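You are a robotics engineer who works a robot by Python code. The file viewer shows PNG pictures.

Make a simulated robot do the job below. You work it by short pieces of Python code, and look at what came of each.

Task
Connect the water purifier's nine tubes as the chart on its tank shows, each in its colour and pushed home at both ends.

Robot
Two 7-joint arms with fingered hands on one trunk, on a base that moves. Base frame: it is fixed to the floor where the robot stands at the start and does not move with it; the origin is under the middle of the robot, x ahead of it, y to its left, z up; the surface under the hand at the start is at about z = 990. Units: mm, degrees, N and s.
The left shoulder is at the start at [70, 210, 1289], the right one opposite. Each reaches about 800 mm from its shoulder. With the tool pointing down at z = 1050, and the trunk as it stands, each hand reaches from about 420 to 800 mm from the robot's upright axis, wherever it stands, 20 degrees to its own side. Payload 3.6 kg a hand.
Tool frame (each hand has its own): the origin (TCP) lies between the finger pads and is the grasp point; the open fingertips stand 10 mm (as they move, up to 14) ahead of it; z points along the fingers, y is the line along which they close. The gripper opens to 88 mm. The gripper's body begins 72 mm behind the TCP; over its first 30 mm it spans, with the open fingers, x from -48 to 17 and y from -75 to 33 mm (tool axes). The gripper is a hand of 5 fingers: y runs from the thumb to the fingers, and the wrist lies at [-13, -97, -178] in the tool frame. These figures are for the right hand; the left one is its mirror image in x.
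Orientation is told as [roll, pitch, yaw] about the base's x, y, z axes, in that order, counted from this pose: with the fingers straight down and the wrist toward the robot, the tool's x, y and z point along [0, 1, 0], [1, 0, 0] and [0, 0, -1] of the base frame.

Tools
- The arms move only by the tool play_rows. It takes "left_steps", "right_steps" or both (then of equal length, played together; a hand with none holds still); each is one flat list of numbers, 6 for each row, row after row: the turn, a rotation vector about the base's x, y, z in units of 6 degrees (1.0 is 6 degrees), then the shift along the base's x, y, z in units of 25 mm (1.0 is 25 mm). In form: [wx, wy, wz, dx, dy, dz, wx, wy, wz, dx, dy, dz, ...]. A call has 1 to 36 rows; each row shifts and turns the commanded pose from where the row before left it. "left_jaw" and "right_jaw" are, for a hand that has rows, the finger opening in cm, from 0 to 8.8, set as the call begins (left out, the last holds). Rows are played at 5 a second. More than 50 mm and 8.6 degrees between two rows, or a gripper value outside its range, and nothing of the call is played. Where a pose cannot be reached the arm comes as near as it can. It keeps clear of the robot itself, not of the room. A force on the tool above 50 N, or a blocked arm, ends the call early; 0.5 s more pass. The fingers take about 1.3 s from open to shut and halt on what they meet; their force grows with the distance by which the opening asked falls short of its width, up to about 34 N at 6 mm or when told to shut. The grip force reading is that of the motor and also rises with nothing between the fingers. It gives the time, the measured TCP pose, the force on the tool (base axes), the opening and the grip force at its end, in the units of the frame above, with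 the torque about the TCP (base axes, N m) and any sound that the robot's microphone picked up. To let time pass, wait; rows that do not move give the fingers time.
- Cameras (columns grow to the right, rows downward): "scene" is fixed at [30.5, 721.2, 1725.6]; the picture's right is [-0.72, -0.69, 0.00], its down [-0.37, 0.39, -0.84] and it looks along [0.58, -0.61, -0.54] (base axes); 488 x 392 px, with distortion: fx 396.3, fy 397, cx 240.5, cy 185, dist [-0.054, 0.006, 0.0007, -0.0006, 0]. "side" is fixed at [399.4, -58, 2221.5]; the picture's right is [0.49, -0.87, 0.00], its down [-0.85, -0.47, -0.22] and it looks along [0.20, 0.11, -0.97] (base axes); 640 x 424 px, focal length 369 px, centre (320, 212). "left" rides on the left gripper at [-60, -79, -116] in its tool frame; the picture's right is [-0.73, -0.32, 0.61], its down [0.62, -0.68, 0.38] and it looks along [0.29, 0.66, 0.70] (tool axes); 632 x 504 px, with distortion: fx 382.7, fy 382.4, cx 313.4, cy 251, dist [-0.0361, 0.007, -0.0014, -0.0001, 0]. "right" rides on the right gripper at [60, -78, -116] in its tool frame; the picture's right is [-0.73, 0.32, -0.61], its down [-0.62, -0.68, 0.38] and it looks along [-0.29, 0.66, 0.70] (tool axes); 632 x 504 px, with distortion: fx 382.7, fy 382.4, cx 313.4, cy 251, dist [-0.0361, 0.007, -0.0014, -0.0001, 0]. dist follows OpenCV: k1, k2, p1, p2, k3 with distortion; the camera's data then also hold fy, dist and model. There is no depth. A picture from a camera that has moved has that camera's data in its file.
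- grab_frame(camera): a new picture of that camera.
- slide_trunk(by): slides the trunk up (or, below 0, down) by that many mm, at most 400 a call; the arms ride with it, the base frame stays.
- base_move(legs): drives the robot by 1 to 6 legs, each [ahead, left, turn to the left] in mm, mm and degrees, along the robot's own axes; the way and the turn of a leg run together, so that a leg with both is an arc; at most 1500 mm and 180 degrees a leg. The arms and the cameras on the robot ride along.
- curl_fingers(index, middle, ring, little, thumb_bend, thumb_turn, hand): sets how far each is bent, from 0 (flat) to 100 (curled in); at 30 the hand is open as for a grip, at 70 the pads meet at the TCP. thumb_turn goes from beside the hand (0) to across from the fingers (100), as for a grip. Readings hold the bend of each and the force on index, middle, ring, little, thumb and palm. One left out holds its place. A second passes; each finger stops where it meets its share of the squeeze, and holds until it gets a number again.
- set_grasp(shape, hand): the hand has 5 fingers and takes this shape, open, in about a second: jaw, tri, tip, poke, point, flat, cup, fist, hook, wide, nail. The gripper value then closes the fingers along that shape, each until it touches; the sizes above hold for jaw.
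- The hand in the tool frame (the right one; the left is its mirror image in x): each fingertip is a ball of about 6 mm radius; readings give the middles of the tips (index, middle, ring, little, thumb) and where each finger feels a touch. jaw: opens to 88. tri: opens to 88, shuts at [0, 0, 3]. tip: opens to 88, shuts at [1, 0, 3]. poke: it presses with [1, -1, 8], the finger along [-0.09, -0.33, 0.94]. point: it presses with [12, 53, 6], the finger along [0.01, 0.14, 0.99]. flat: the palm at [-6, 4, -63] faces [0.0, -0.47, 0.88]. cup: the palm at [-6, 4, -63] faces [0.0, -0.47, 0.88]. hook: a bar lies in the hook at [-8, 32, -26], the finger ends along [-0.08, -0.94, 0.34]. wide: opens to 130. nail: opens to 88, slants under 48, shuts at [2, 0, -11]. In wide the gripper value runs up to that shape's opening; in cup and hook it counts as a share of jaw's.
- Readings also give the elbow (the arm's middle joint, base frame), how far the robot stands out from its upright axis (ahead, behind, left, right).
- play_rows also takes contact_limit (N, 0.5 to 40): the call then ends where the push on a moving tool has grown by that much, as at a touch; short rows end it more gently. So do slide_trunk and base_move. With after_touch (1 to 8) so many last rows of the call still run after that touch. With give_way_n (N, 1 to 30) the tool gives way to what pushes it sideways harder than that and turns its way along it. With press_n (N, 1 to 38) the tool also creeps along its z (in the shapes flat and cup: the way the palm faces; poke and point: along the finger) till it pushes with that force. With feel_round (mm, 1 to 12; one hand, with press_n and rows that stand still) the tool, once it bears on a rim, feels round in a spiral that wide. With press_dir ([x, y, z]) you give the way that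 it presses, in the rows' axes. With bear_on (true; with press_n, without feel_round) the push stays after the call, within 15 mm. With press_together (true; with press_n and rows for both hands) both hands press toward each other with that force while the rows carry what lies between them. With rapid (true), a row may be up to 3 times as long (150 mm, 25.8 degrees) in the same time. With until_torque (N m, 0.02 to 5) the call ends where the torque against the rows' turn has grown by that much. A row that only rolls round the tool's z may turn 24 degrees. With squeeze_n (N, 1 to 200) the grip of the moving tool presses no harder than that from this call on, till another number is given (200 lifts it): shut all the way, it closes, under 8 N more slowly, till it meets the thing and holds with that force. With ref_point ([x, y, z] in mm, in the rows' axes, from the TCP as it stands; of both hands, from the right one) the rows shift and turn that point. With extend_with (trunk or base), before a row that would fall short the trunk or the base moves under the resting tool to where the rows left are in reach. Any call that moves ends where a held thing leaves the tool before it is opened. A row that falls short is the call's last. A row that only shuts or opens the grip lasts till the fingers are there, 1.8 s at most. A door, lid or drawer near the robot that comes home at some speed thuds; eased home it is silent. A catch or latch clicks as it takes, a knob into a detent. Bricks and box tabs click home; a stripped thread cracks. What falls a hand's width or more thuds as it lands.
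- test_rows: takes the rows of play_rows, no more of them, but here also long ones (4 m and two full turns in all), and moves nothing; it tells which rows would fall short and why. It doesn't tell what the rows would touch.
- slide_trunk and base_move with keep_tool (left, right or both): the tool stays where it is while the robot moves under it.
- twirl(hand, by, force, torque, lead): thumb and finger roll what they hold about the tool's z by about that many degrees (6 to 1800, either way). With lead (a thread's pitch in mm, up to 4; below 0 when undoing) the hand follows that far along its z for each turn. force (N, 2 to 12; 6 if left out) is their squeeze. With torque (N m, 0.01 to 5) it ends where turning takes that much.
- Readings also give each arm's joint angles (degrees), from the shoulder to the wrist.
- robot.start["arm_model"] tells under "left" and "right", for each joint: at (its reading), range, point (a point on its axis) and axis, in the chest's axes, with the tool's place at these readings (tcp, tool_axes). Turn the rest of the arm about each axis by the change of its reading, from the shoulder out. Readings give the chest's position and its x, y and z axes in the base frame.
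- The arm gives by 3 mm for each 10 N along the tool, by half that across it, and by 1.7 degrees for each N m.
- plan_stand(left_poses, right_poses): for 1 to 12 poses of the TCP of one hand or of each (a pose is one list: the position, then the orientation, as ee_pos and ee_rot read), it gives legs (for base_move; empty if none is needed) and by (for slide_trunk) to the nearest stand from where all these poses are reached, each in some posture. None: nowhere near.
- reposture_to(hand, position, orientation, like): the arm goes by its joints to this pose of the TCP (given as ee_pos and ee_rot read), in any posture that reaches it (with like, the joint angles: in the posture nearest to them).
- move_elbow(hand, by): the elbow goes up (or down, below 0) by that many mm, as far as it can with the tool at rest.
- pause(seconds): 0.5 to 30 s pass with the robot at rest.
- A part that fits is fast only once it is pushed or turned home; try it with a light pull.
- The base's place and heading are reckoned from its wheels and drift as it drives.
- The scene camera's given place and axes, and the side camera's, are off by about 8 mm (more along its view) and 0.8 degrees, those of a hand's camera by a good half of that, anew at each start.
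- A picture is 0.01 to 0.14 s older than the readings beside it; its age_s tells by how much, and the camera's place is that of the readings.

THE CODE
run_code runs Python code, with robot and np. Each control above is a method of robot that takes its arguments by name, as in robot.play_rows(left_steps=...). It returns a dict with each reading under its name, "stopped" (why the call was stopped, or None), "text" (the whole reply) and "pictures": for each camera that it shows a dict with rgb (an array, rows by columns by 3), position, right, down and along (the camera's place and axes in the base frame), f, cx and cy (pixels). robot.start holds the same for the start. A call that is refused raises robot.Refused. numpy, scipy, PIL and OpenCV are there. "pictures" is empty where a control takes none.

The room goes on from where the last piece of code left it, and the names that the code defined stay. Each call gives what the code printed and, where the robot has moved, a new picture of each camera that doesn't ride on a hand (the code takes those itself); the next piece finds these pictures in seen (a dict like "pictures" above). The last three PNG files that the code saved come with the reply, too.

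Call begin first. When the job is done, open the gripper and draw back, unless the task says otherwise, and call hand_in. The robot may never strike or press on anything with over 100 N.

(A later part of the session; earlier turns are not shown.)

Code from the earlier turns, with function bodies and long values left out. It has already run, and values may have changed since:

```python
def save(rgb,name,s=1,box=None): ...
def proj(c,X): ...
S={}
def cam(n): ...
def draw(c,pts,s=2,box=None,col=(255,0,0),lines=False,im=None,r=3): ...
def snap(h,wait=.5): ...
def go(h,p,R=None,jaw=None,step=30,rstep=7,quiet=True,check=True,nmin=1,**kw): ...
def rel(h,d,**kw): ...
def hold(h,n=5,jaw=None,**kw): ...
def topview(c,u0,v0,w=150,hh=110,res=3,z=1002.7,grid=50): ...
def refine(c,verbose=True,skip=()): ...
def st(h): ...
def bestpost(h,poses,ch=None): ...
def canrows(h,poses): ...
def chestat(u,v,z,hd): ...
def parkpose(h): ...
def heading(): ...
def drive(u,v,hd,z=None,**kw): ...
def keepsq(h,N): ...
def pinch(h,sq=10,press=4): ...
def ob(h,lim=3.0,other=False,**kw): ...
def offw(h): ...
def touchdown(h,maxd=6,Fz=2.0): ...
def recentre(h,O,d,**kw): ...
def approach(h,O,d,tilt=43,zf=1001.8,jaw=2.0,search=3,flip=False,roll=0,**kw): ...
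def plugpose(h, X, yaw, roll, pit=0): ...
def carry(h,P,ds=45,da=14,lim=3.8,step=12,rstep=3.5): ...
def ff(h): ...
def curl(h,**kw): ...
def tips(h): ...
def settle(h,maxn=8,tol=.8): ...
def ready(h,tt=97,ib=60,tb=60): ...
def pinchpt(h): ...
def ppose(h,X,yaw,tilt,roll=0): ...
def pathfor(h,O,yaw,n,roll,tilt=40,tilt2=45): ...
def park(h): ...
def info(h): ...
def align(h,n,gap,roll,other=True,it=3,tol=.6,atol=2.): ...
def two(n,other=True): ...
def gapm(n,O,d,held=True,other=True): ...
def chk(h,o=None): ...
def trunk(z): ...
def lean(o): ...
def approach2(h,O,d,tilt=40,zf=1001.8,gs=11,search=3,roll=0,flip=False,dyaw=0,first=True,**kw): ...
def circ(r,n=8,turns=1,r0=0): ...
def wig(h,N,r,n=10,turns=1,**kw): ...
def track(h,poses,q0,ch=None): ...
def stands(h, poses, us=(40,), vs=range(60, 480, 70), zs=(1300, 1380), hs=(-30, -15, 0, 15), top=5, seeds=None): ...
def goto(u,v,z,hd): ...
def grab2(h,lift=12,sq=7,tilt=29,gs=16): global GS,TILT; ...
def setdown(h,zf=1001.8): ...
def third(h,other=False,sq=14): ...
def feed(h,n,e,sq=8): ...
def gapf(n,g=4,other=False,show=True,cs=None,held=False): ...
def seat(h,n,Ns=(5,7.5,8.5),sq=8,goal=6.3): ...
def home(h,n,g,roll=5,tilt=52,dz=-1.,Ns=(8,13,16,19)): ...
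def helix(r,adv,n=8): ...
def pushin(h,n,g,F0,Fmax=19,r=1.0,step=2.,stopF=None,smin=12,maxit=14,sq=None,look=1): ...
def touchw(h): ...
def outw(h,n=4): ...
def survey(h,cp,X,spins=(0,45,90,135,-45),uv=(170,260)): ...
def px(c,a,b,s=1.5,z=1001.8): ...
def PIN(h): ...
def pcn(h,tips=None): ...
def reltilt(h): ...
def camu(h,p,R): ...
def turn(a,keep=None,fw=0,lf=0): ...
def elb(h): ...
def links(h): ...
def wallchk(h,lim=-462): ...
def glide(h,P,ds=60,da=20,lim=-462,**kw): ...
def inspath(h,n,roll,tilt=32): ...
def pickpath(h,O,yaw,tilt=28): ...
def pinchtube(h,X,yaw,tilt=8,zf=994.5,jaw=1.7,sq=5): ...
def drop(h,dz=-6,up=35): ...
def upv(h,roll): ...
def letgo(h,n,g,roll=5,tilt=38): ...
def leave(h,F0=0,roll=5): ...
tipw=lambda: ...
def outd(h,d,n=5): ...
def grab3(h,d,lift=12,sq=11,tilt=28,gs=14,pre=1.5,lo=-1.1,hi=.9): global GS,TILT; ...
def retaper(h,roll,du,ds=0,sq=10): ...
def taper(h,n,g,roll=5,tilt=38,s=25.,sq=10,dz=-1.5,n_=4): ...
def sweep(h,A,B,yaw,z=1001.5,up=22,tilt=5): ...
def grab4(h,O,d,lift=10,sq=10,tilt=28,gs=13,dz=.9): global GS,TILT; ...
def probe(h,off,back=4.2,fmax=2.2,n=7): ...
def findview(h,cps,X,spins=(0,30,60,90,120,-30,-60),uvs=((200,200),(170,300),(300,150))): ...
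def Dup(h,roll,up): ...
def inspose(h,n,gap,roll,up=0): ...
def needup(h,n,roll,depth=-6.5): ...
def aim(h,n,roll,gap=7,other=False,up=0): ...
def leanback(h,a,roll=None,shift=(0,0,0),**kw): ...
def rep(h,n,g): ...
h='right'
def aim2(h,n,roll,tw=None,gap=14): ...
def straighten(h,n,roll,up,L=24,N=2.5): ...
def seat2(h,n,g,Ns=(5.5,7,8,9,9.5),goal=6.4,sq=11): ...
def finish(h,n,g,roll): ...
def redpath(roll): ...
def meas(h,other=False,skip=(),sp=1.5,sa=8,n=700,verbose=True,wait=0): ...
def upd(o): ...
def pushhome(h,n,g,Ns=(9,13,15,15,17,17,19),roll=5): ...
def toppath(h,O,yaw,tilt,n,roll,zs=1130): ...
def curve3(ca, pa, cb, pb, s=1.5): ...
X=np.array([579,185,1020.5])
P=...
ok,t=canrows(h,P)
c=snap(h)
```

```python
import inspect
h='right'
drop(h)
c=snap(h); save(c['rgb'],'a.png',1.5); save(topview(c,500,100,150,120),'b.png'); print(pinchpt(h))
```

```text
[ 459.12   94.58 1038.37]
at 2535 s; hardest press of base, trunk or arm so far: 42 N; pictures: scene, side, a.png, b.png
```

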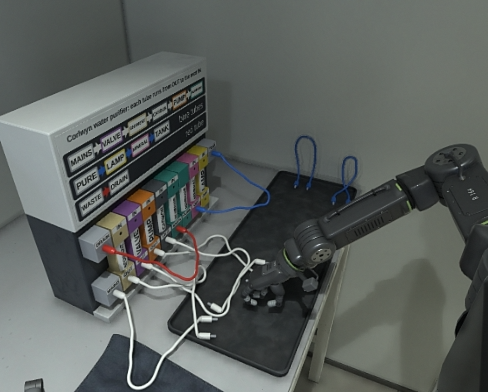

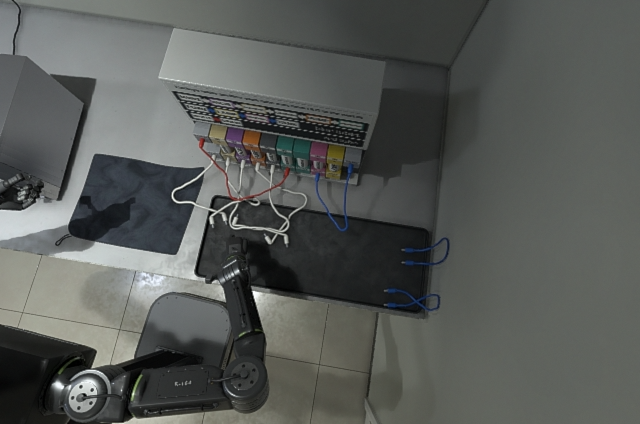

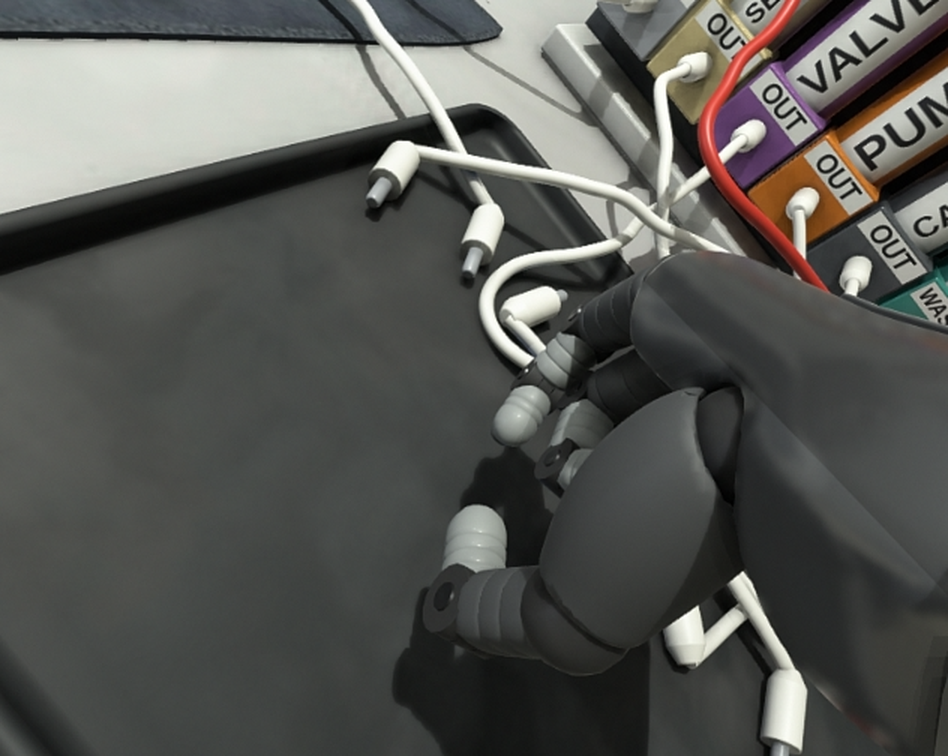

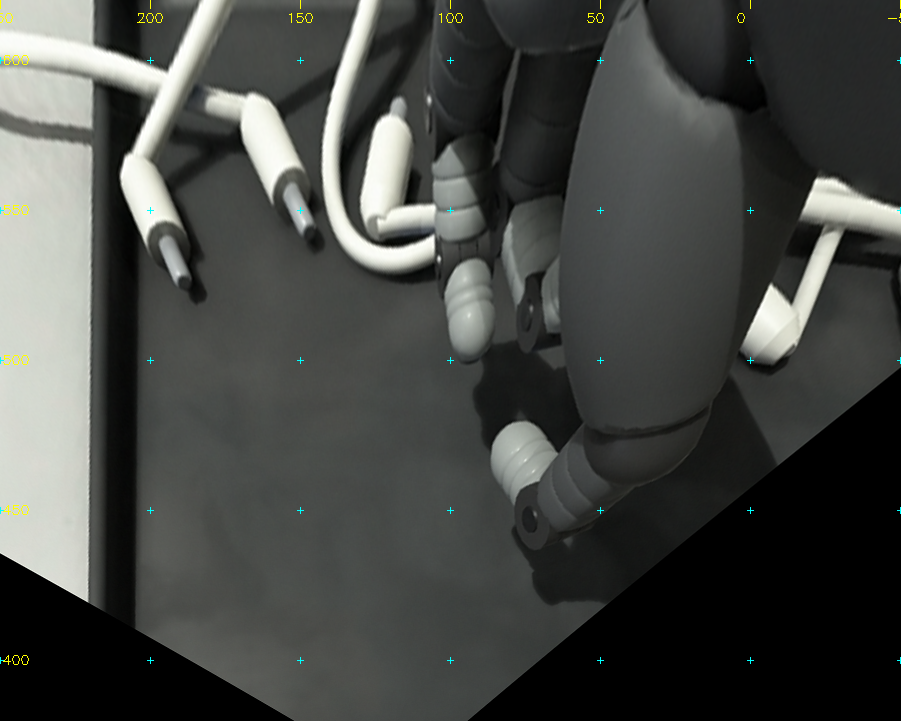

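```python
rel(h,[-10,0,70],step=20)
c=survey(h,np.array([470,130,1260.]),np.array([590,130,1002.]),uv=(200,230)); save(c['rgb'],'a.png',1.5); save(topview(c,590,120,210,140,res=2.5),'b.png'); print(pinchpt(h)); st(h)
```

```text
[ 498.14   86.54 1126.55]
right p [ 498.08   89.12 1115.6 ] q [  96.   78. -111.  114.   66.  -52.   80.] elb [ 161.  -66. 1377.] F [-0.44  0.26 -0.3 ] open 21.7 grip 0.2
at 2540 s; hardest press of base, trunk or arm so far: 42 N; pictures: scene, side, a.png, b.png
```

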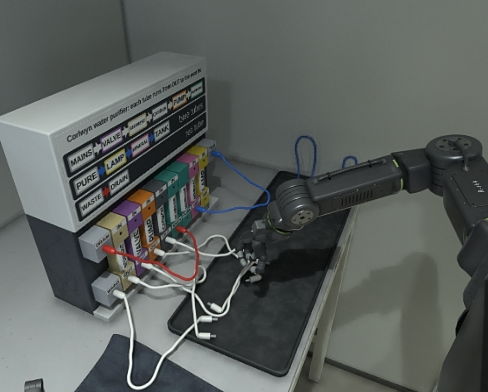

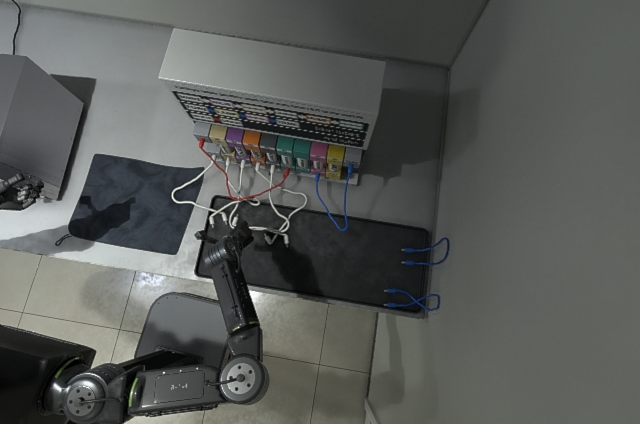

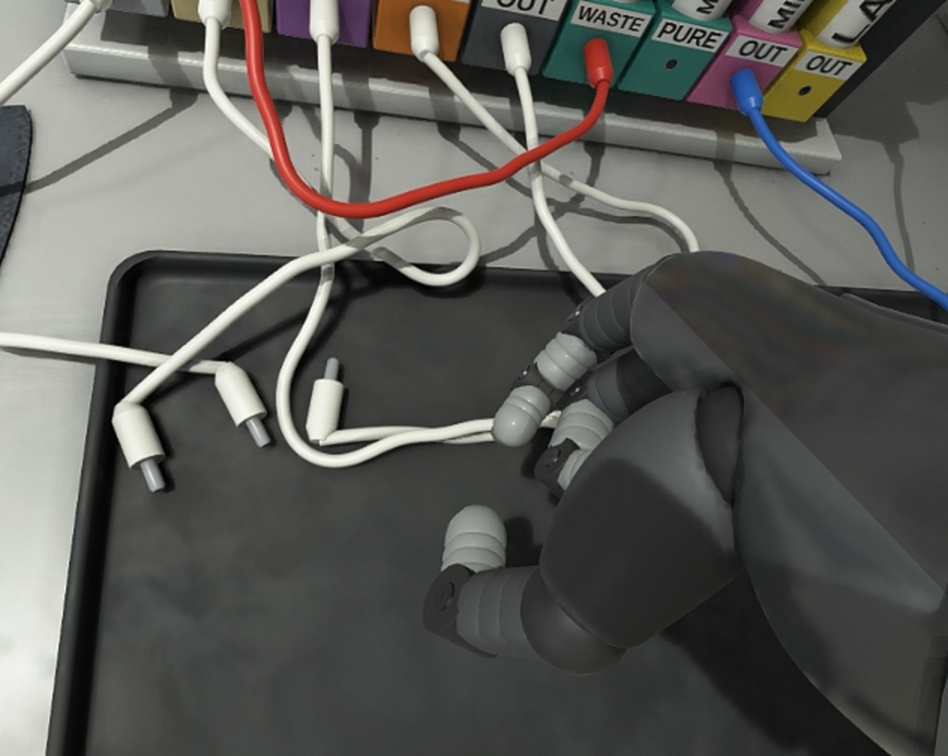

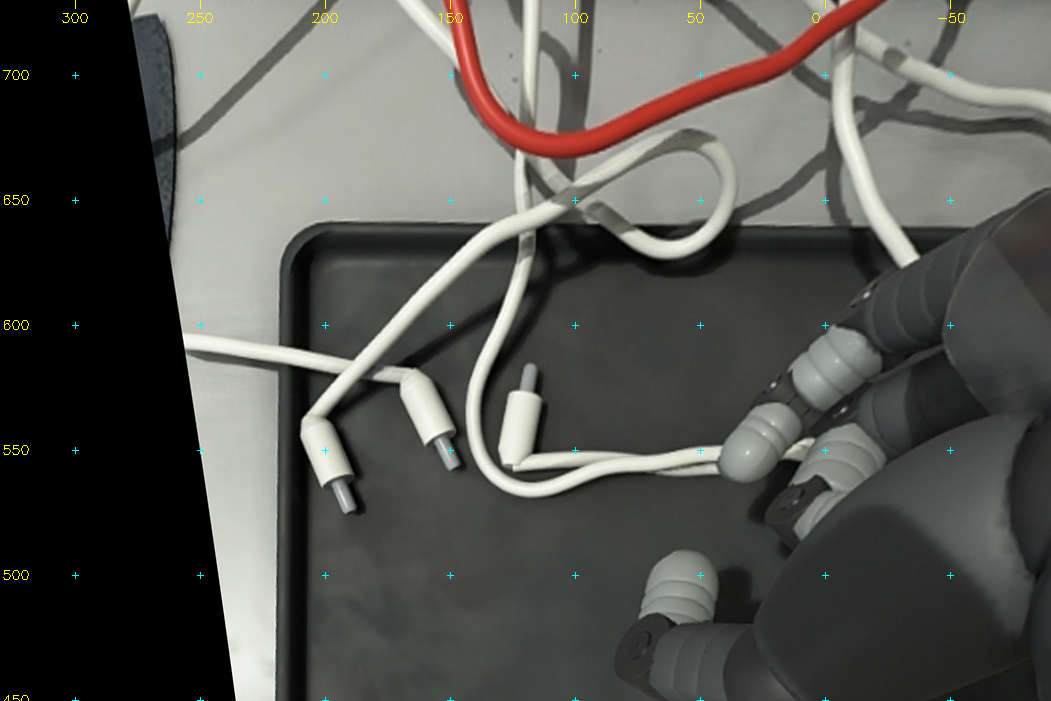

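```python
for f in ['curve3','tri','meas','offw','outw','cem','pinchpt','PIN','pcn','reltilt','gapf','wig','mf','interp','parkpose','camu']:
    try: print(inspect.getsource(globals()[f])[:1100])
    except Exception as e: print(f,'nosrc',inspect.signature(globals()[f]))
cA=c
cB=survey(h,np.array([470,270,1200.]),np.array([590,150,1002.]),uv=(200,230)); save(cB['rgb'],'a.png',1.5); save(topview(cB,590,120,210,140,res=2.5),'b.png'); print(pinchpt(h)); st(h)
```

```text
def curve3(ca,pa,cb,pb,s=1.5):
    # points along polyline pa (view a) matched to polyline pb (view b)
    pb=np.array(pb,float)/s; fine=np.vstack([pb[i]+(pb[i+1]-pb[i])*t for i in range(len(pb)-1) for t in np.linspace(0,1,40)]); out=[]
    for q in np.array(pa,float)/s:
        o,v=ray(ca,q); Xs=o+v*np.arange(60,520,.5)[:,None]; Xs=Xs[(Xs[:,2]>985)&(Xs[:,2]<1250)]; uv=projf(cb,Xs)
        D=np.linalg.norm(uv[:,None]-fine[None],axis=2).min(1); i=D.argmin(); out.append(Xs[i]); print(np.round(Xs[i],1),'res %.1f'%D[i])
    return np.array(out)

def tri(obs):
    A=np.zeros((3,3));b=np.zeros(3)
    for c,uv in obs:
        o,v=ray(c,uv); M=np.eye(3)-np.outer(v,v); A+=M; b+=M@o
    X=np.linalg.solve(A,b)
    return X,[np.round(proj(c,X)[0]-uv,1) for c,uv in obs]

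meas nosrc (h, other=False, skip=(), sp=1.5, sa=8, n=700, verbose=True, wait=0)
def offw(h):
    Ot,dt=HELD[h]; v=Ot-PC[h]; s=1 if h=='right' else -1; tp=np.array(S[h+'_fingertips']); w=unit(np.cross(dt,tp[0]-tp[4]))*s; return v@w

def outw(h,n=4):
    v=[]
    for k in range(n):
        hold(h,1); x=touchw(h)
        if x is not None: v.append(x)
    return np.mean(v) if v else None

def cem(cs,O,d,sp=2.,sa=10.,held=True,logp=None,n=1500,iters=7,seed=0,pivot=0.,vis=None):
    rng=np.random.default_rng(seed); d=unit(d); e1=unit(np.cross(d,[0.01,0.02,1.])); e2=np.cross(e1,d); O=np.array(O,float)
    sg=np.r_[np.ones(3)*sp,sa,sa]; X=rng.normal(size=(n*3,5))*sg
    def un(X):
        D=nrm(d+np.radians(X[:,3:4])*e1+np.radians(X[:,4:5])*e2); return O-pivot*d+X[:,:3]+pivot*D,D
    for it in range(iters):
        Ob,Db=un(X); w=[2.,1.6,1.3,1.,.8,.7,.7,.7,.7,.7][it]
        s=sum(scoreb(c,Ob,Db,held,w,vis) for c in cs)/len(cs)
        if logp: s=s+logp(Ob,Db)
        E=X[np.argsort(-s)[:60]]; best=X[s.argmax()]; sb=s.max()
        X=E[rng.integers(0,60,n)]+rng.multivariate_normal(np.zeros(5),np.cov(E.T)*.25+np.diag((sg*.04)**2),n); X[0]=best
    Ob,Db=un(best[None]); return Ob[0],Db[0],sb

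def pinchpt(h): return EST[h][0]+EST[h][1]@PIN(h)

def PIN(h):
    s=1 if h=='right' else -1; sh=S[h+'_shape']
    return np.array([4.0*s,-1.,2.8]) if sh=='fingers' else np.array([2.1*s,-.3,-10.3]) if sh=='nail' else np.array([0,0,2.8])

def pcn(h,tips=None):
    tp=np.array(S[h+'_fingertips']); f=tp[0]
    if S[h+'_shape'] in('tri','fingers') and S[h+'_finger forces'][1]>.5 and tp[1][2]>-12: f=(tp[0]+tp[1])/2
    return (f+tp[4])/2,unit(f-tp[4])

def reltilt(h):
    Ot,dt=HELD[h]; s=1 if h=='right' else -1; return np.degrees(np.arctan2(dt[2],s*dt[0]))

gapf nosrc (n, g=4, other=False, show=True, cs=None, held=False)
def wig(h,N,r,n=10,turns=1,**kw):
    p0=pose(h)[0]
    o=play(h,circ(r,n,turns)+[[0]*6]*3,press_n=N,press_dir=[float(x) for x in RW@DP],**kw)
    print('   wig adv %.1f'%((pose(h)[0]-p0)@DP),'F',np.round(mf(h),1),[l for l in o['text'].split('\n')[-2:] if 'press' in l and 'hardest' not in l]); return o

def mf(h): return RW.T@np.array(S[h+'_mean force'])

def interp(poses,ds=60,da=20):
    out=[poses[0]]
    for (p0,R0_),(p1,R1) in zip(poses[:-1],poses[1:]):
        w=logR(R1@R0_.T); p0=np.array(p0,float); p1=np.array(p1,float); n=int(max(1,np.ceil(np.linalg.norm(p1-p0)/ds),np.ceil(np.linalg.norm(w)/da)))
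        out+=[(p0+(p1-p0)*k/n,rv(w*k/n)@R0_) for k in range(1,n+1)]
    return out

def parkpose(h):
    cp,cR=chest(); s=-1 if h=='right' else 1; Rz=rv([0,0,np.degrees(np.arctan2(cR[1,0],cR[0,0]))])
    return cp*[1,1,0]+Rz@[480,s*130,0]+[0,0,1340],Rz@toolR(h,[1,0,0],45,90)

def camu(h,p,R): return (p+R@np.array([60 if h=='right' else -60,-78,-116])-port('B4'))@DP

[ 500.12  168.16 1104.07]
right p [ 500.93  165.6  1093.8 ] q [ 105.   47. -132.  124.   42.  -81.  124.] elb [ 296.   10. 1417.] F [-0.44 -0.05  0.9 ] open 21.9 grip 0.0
at 2543 s; hardest press of base, trunk or arm so far: 42 N; pictures: scene, side, a.png, b.png
```

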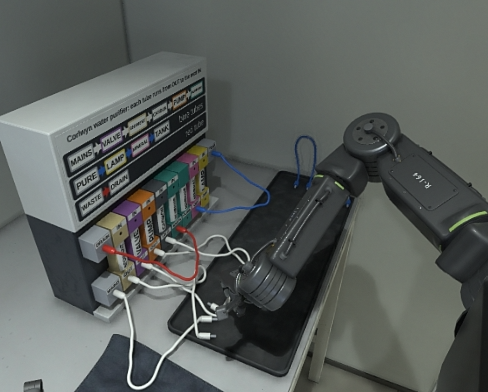

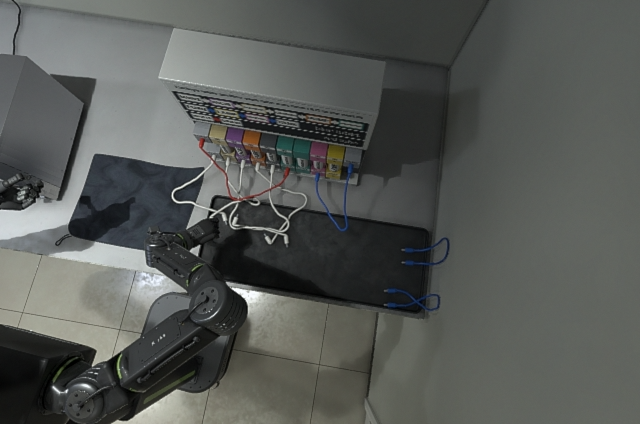

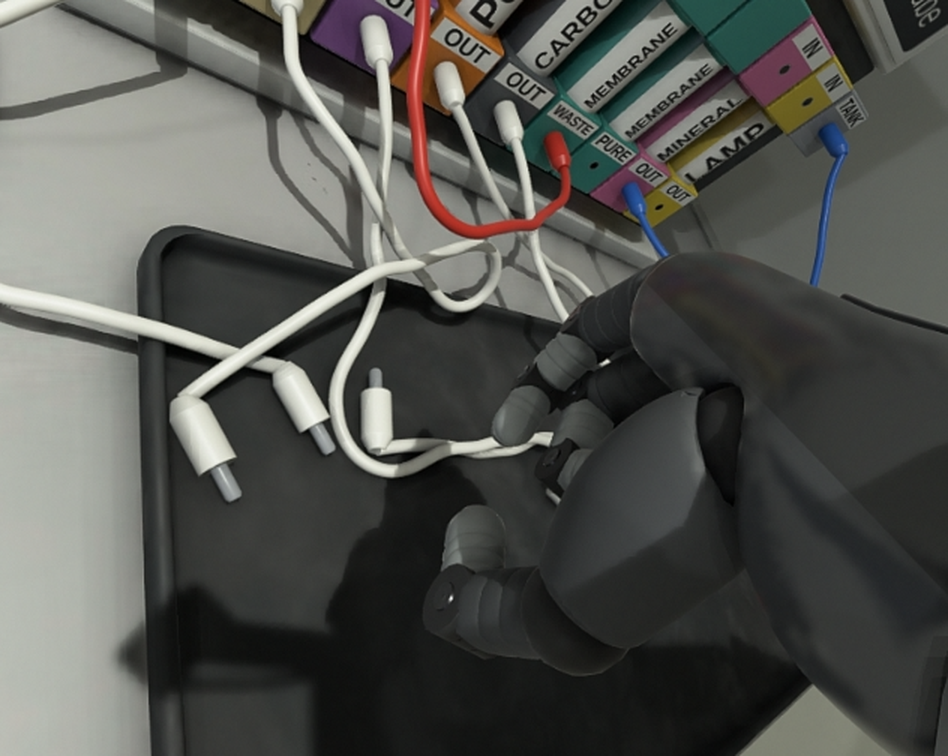

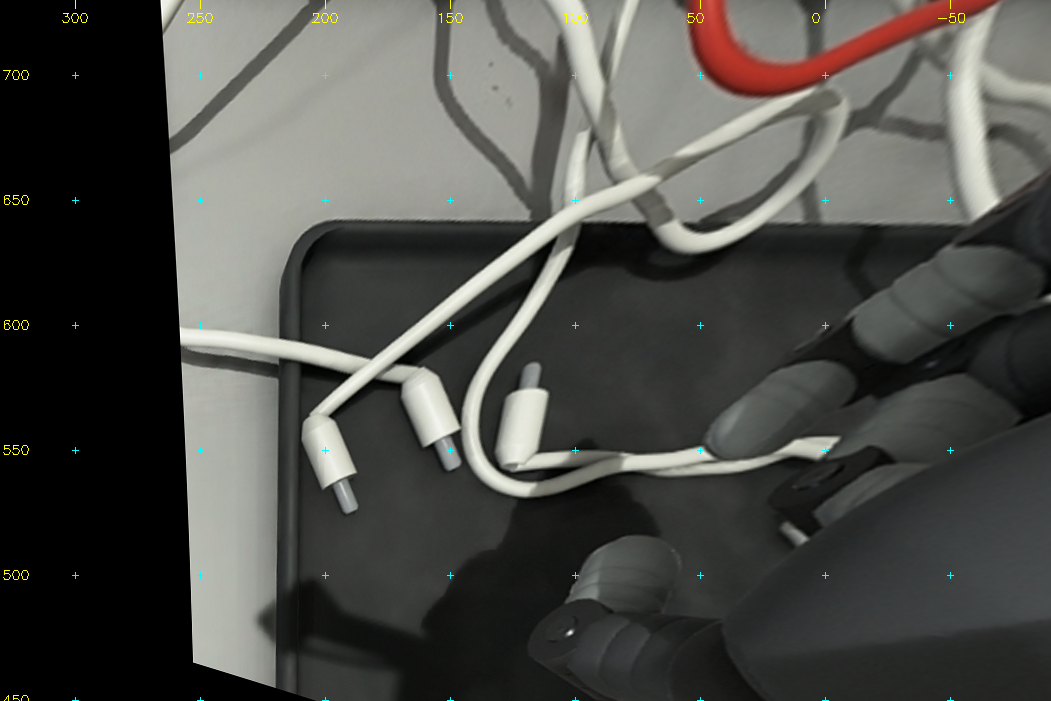

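```python
pa=[(135,398),(170,366),(200,341),(235,312),(265,288),(300,264),(340,252),(380,231),(420,215),(450,213),(470,235),(470,262),(445,281),(410,270),(380,254)]
pb=[(187,396),(240,358),(290,326),(340,293),(380,271),(420,262),(450,250),(480,244),(496,255),(495,275),(480,297),(455,306),(435,292),(415,268),(397,245),(380,205),(352,155),(320,110),(297,70),(290,20)]
W4=curve3(cA,pa,cB,pb)
for yaw,tilt,roll in [(135,0,0),(135,0,-20),(130,-10,-15)]:
    p,R=ppose(h,W4[2],yaw,tilt,roll); print(yaw,tilt,roll,canrows(h,[(p+[0,0,60],R),(p,R)]))
```

```text
[ 565.3  201.5 1003.7] res 0.3
[ 576.3  186.6 1012.7] res 0.2
[ 584.5  173.9 1020.5] res 0.3
[ 558.2  151.1 1096.4] res 0.2
[ 578.5  144.  1076.6] res 0.1
[ 599.3  132.2 1060.2] res 0.0
[ 620.3  115.1 1038.7] res 0.1
[ 650.5   92.8 1014.6] res 0.1
[ 631.5   80.5 1054.1] res 0.0
[ 656.2   57.6 1025.8] res 0.1
[ 632.2   53.6 1040.7] res 0.2
[ 627.8   49.8 1024.3] res 0.1
[ 624.1   60.3 1011.3] res 1.5
[ 625.2   79.7 1018.7] res 0.2
[ 595.2  102.9 1075.8] res 0.1
135 0 0 (True, 'every row is in reach')
135 0 -20 (True, 'every row is in reach')
130 -10 -15 (True, 'every row is in reach')
at 2543 s; hardest press of base, trunk or arm so far: 42 N; pictures: scene, side
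```

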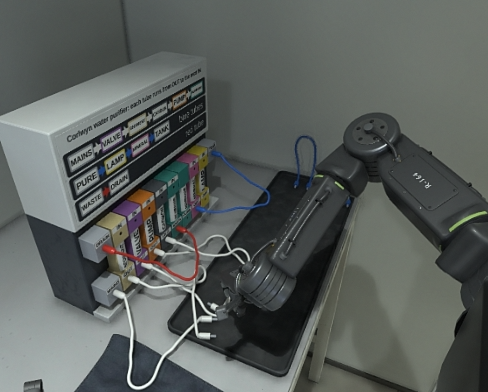

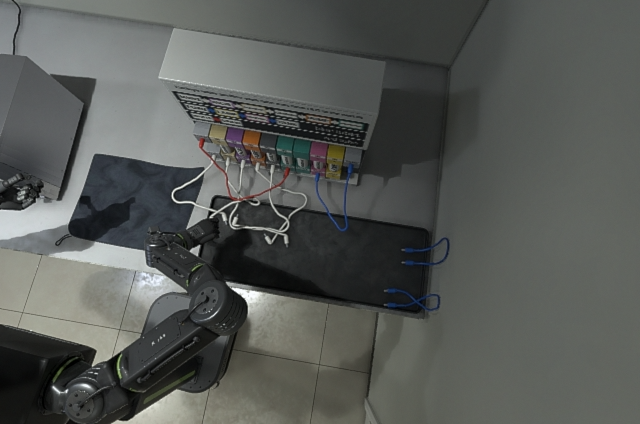

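```python
hold(h,3,jaw=2.2,squeeze_n=20)
X=np.array([584.5,174,1020.])
p,R=ppose(h,X,125,-12,-8)
glide(h,[(p+[-35,0,50],R),(p+[-8,0,22],R)]); cC=snap(h)
pts=np.array([W4[0],W4[1],W4[2],[597,155,1028],[620,115,1039]])
im=draw(cC,pts,1.5,(0,0,632,504),(255,0,255),r=3); save(im,'a.png'); print(np.round(proj(cC,pts)*1.5), pinchpt(h))
```

```text
[[321. 425.]
 [389. 457.]
 [443. 485.]
 [510. 528.]
 [620. 616.]] [ 576.39  173.8  1042.62]
at 2551 s; hardest press of base, trunk or arm so far: 42 N; pictures: scene, side, a.png
```

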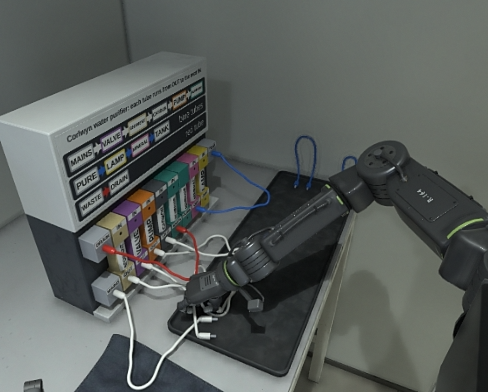

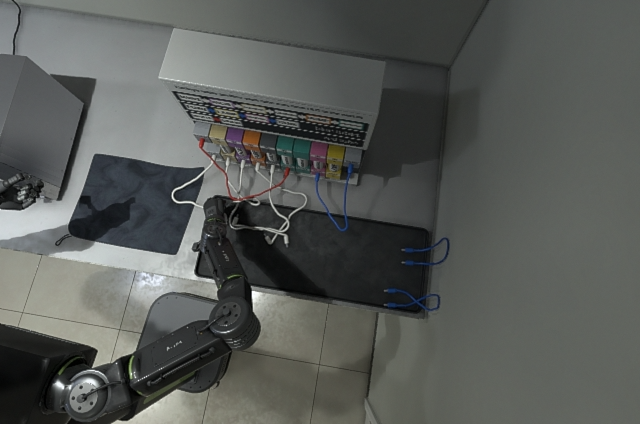

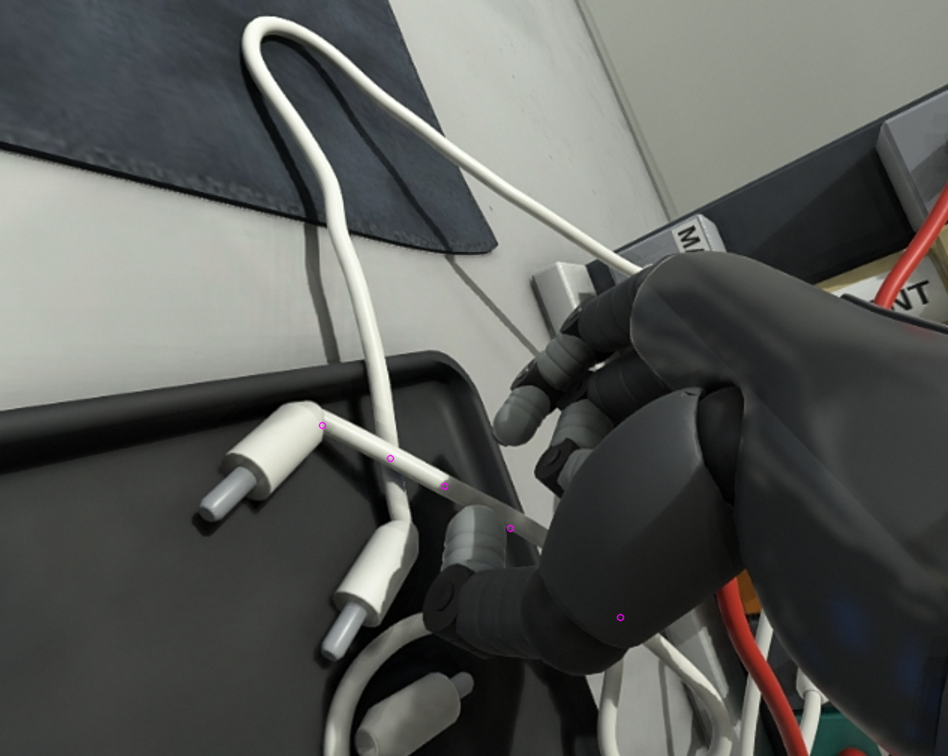

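```python
X=np.array([585,175.5,1018.5]); p,R=ppose(h,X,125,-12,-8)
go(h,p+[-1,0,12],R,step=6); go(h,p,R,step=3,contact_limit=3); c1=snap(h); hold(h,7,jaw=0,squeeze_n=5); info(h); c2=snap(h); print(S[h+'_opening'],pinchpt(h))
save(np.hstack([c1['rgb'][200:440,180:440],c2['rgb'][200:440,180:440]]),'a.png',2.2)
```

```text
bend [75.0, 100.0] [50.0, 100.0] I [3.5, 5.2, -10.1] M [-7.2, -1.8, -48.1] T [2.5, -10.1, -11.2] ff [0.0, 0.0, 0.1] touch []
0.6 [ 585.57  176.22 1016.23]
at 2557 s; hardest press of base, trunk or arm so far: 42 N; pictures: scene, side, a.png
```

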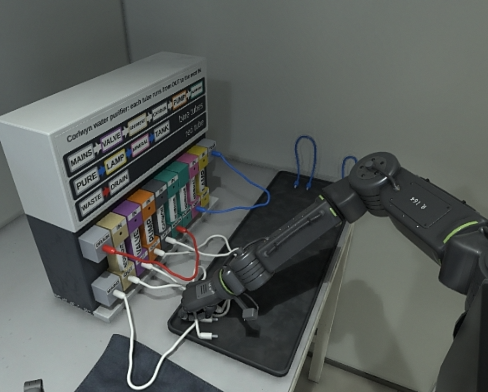

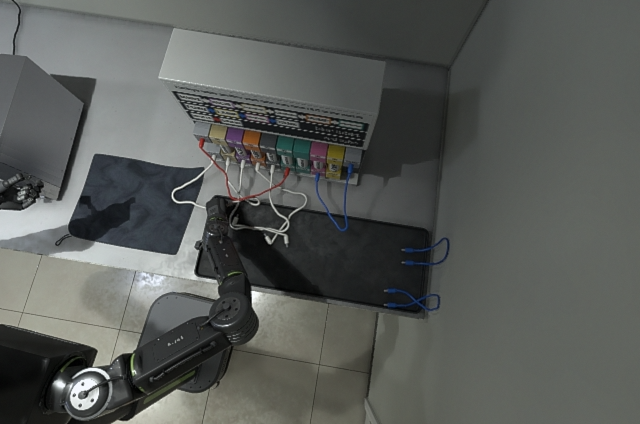

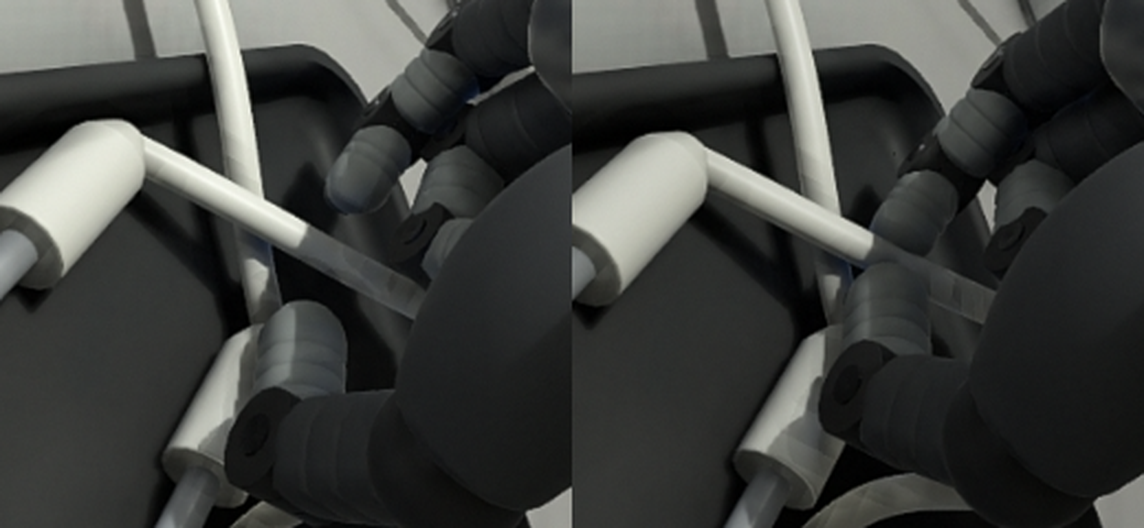

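```python
hold(h,4,jaw=2.0,squeeze_n=20); rel(h,[1.0,.8,-5.5],step=3,contact_limit=3); hold(h,8,jaw=0,squeeze_n=5); info(h); c2=snap(h); info(h); print(S[h+'_opening'],pinchpt(h))
save(c2['rgb'][200:440,180:440],'a.png',2.5)
```

```text
STOPPED: stopped in row 2 (right hand): the force on the tool changed by as much as was asked; the 
go right err [-1.15 -0.21  4.47] rot [-0.07  0.06  0.12] q [  84.   53. -120.   95.   28.  -18.   50.]
   bend [75.0, 100.0] [50.0, 100.0] I [3.2, 4.9, -9.9] M [-7.4, -1.9, -47.7] T [2.5, -9.7, -10.8] ff [0.0, 0.0, 0.0] touch []
   bend [75.0, 100.0] [50.0, 100.0] I [3.2, 4.9, -9.9] M [-7.4, -1.9, -47.7] T [2.5, -9.7, -10.8] ff [0.0, 0.1, 0.0] touch []
0.3 [ 585.52  176.15 1014.93]
at 2563 s; hardest press of base, trunk or arm so far: 42 N; pictures: scene, side, a.png
```

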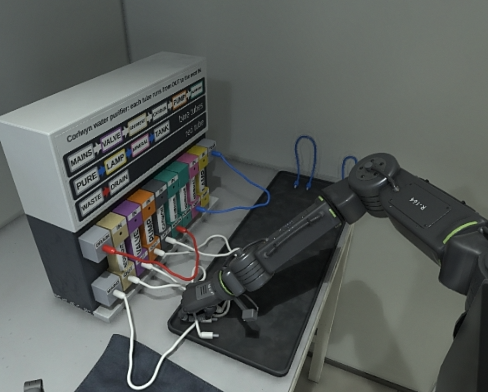

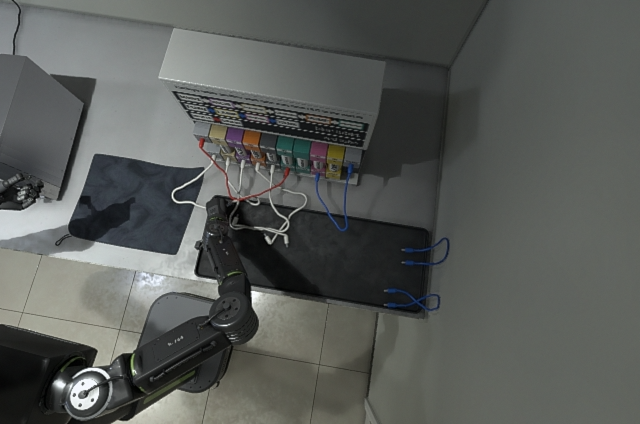

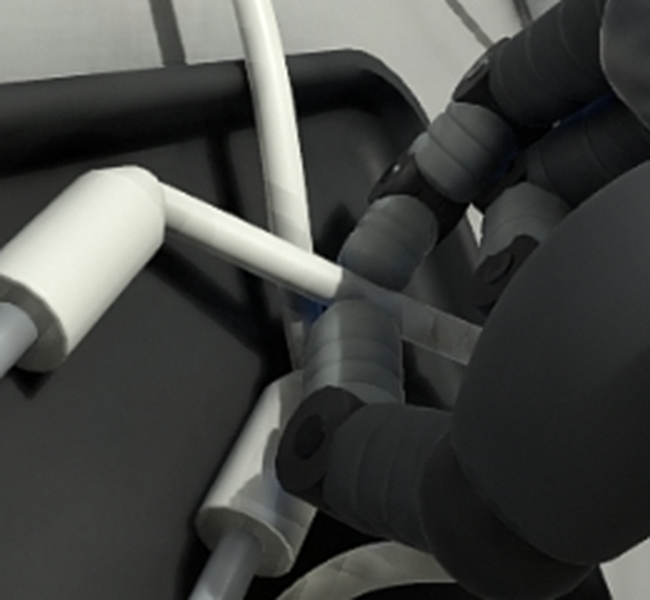

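```python
rel(h,[0,0,15],step=4); c2=snap(h); info(h); print(S[h+'_opening'],pinchpt(h))
save(c2['rgb'][160:440,120:440],'a.png',2.5)
```

```text
bend [75.0, 100.0] [50.0, 100.0] I [3.2, 4.9, -9.9] M [-7.4, -1.9, -47.7] T [2.5, -9.7, -10.8] ff [0.0, 0.0, 0.0] touch []
0.3 [ 585.01  175.29 1029.38]
at 2565 s; hardest press of base, trunk or arm so far: 42 N; pictures: scene, side, a.png
```

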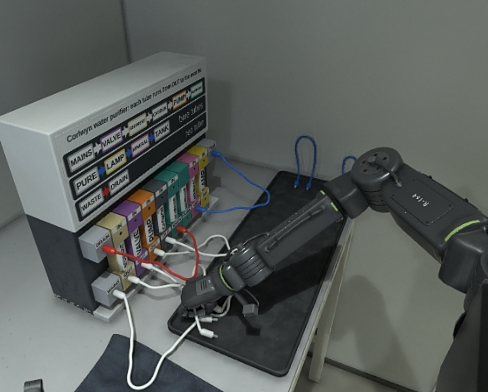

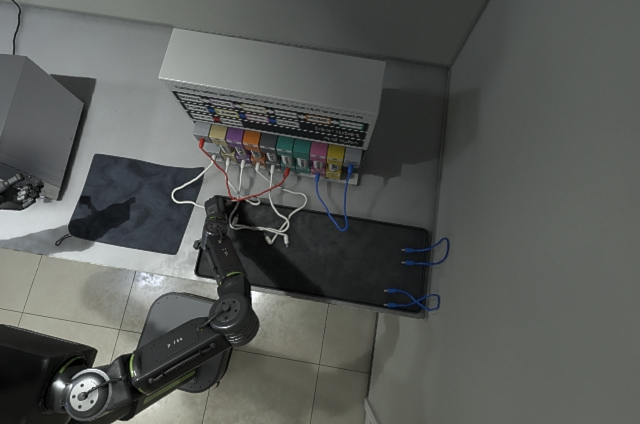

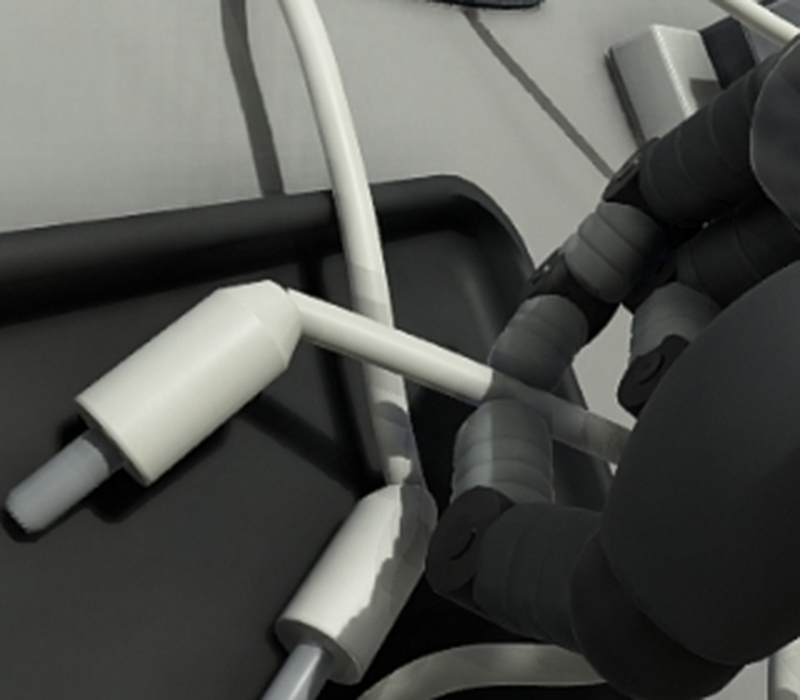

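```python
ims=[]
for X,yaw,tilt in [((565,175,1055),125,-5),((530,165,1085),120,0),((500,150,1115),110,5)]:
    p,R=ppose(h,X,yaw,tilt,0); go(h,p,R,step=10,rstep=3); c2=snap(h); info(h); ims.append(c2['rgb'])
save(np.hstack(ims),'a.png',.8)
sc=cam('scene'); save(sc['rgb'],'b.png',3.5,box=(80,200,320,392))
```

```text
bend [75.0, 100.0] [50.0, 100.0] I [3.2, 4.9, -9.9] M [-7.4, -1.9, -47.7] T [2.5, -9.7, -10.8] ff [0.0, 0.1, 0.0] touch []
   bend [75.0, 100.0] [50.0, 100.0] I [3.2, 4.9, -9.9] M [-7.4, -1.9, -47.7] T [2.5, -9.7, -10.8] ff [0.0, 0.0, 0.1] touch []
   bend [75.0, 100.0] [50.0, 100.0] I [3.2, 4.9, -9.9] M [-7.4, -1.9, -47.7] T [2.5, -9.7, -10.8] ff [0.0, 0.0, 0.1] touch []
at 2572 s; hardest press of base, trunk or arm so far: 42 N; pictures: scene, side, a.png, b.png
```

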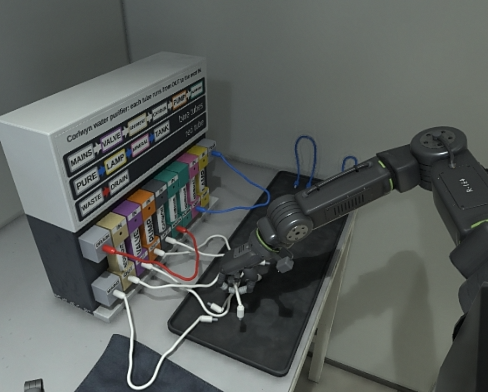

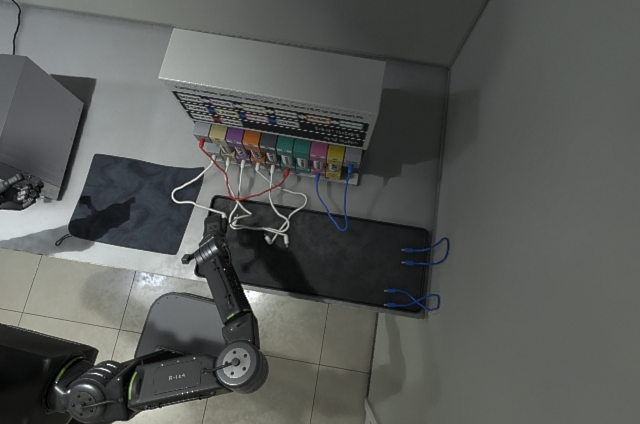

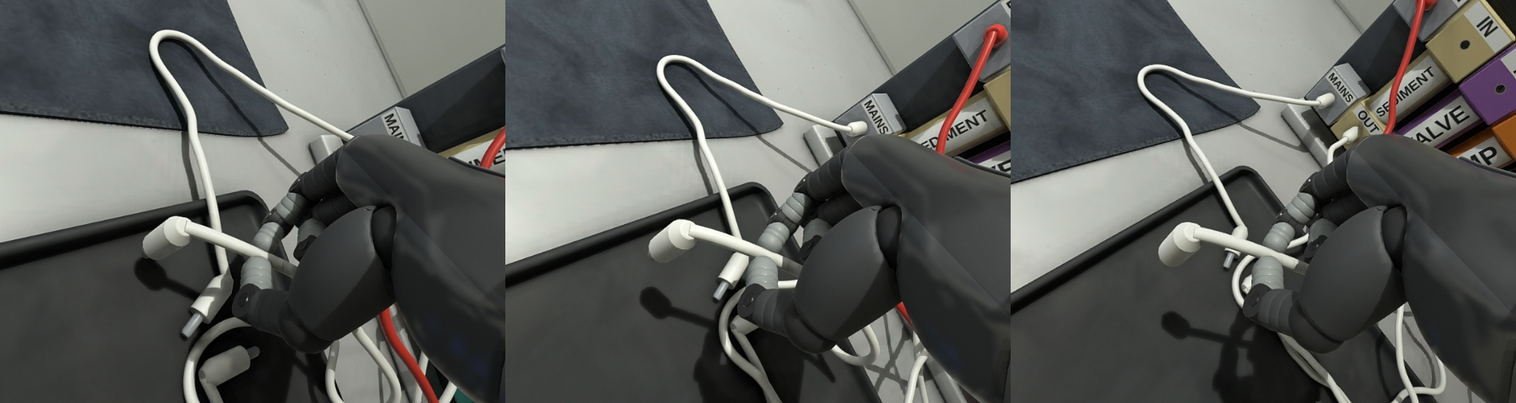

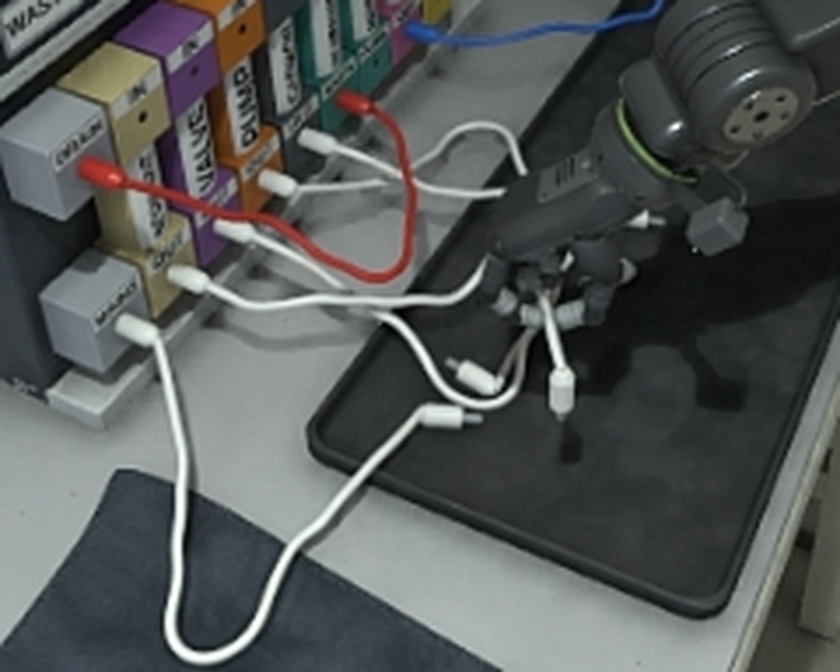

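```python
st('left')
try:
    p,R=findview('left',[(470,420,1230),(430,400,1250),(450,450,1280)],(570,110,1060),uvs=((200,200),(250,150),(300,150)))
    glide('left',[(p,R)]); cl=snap('left'); refine(cl); save(cl['rgb'],'a.png',1.5)
except Exception as e: print(e)
sd=cam('side'); save(sd['rgb'],'b.png',5,box=(160,140,330,280))
```

```text
left p [ 532.57  540.45 1340.4 ] q [ 121.   71. -109.  134.  -96.   41.   26.] elb [ 262.  923. 1428.] F [ 0.83 -0.93  0.9 ] open 23.1 grip 0.1
view (470, 420, 1230) (200, 200) 0 [ 539.  336. 1124.]
refine ['T1', 'T2', 'T3', 'T4', 'T5'] [-0.65 -0.77  1.25 -0.02 -0.02 -0.03] res 0.07
at 2582 s; hardest press of base, trunk or arm so far: 42 N; pictures: scene, side, a.png, b.png
```

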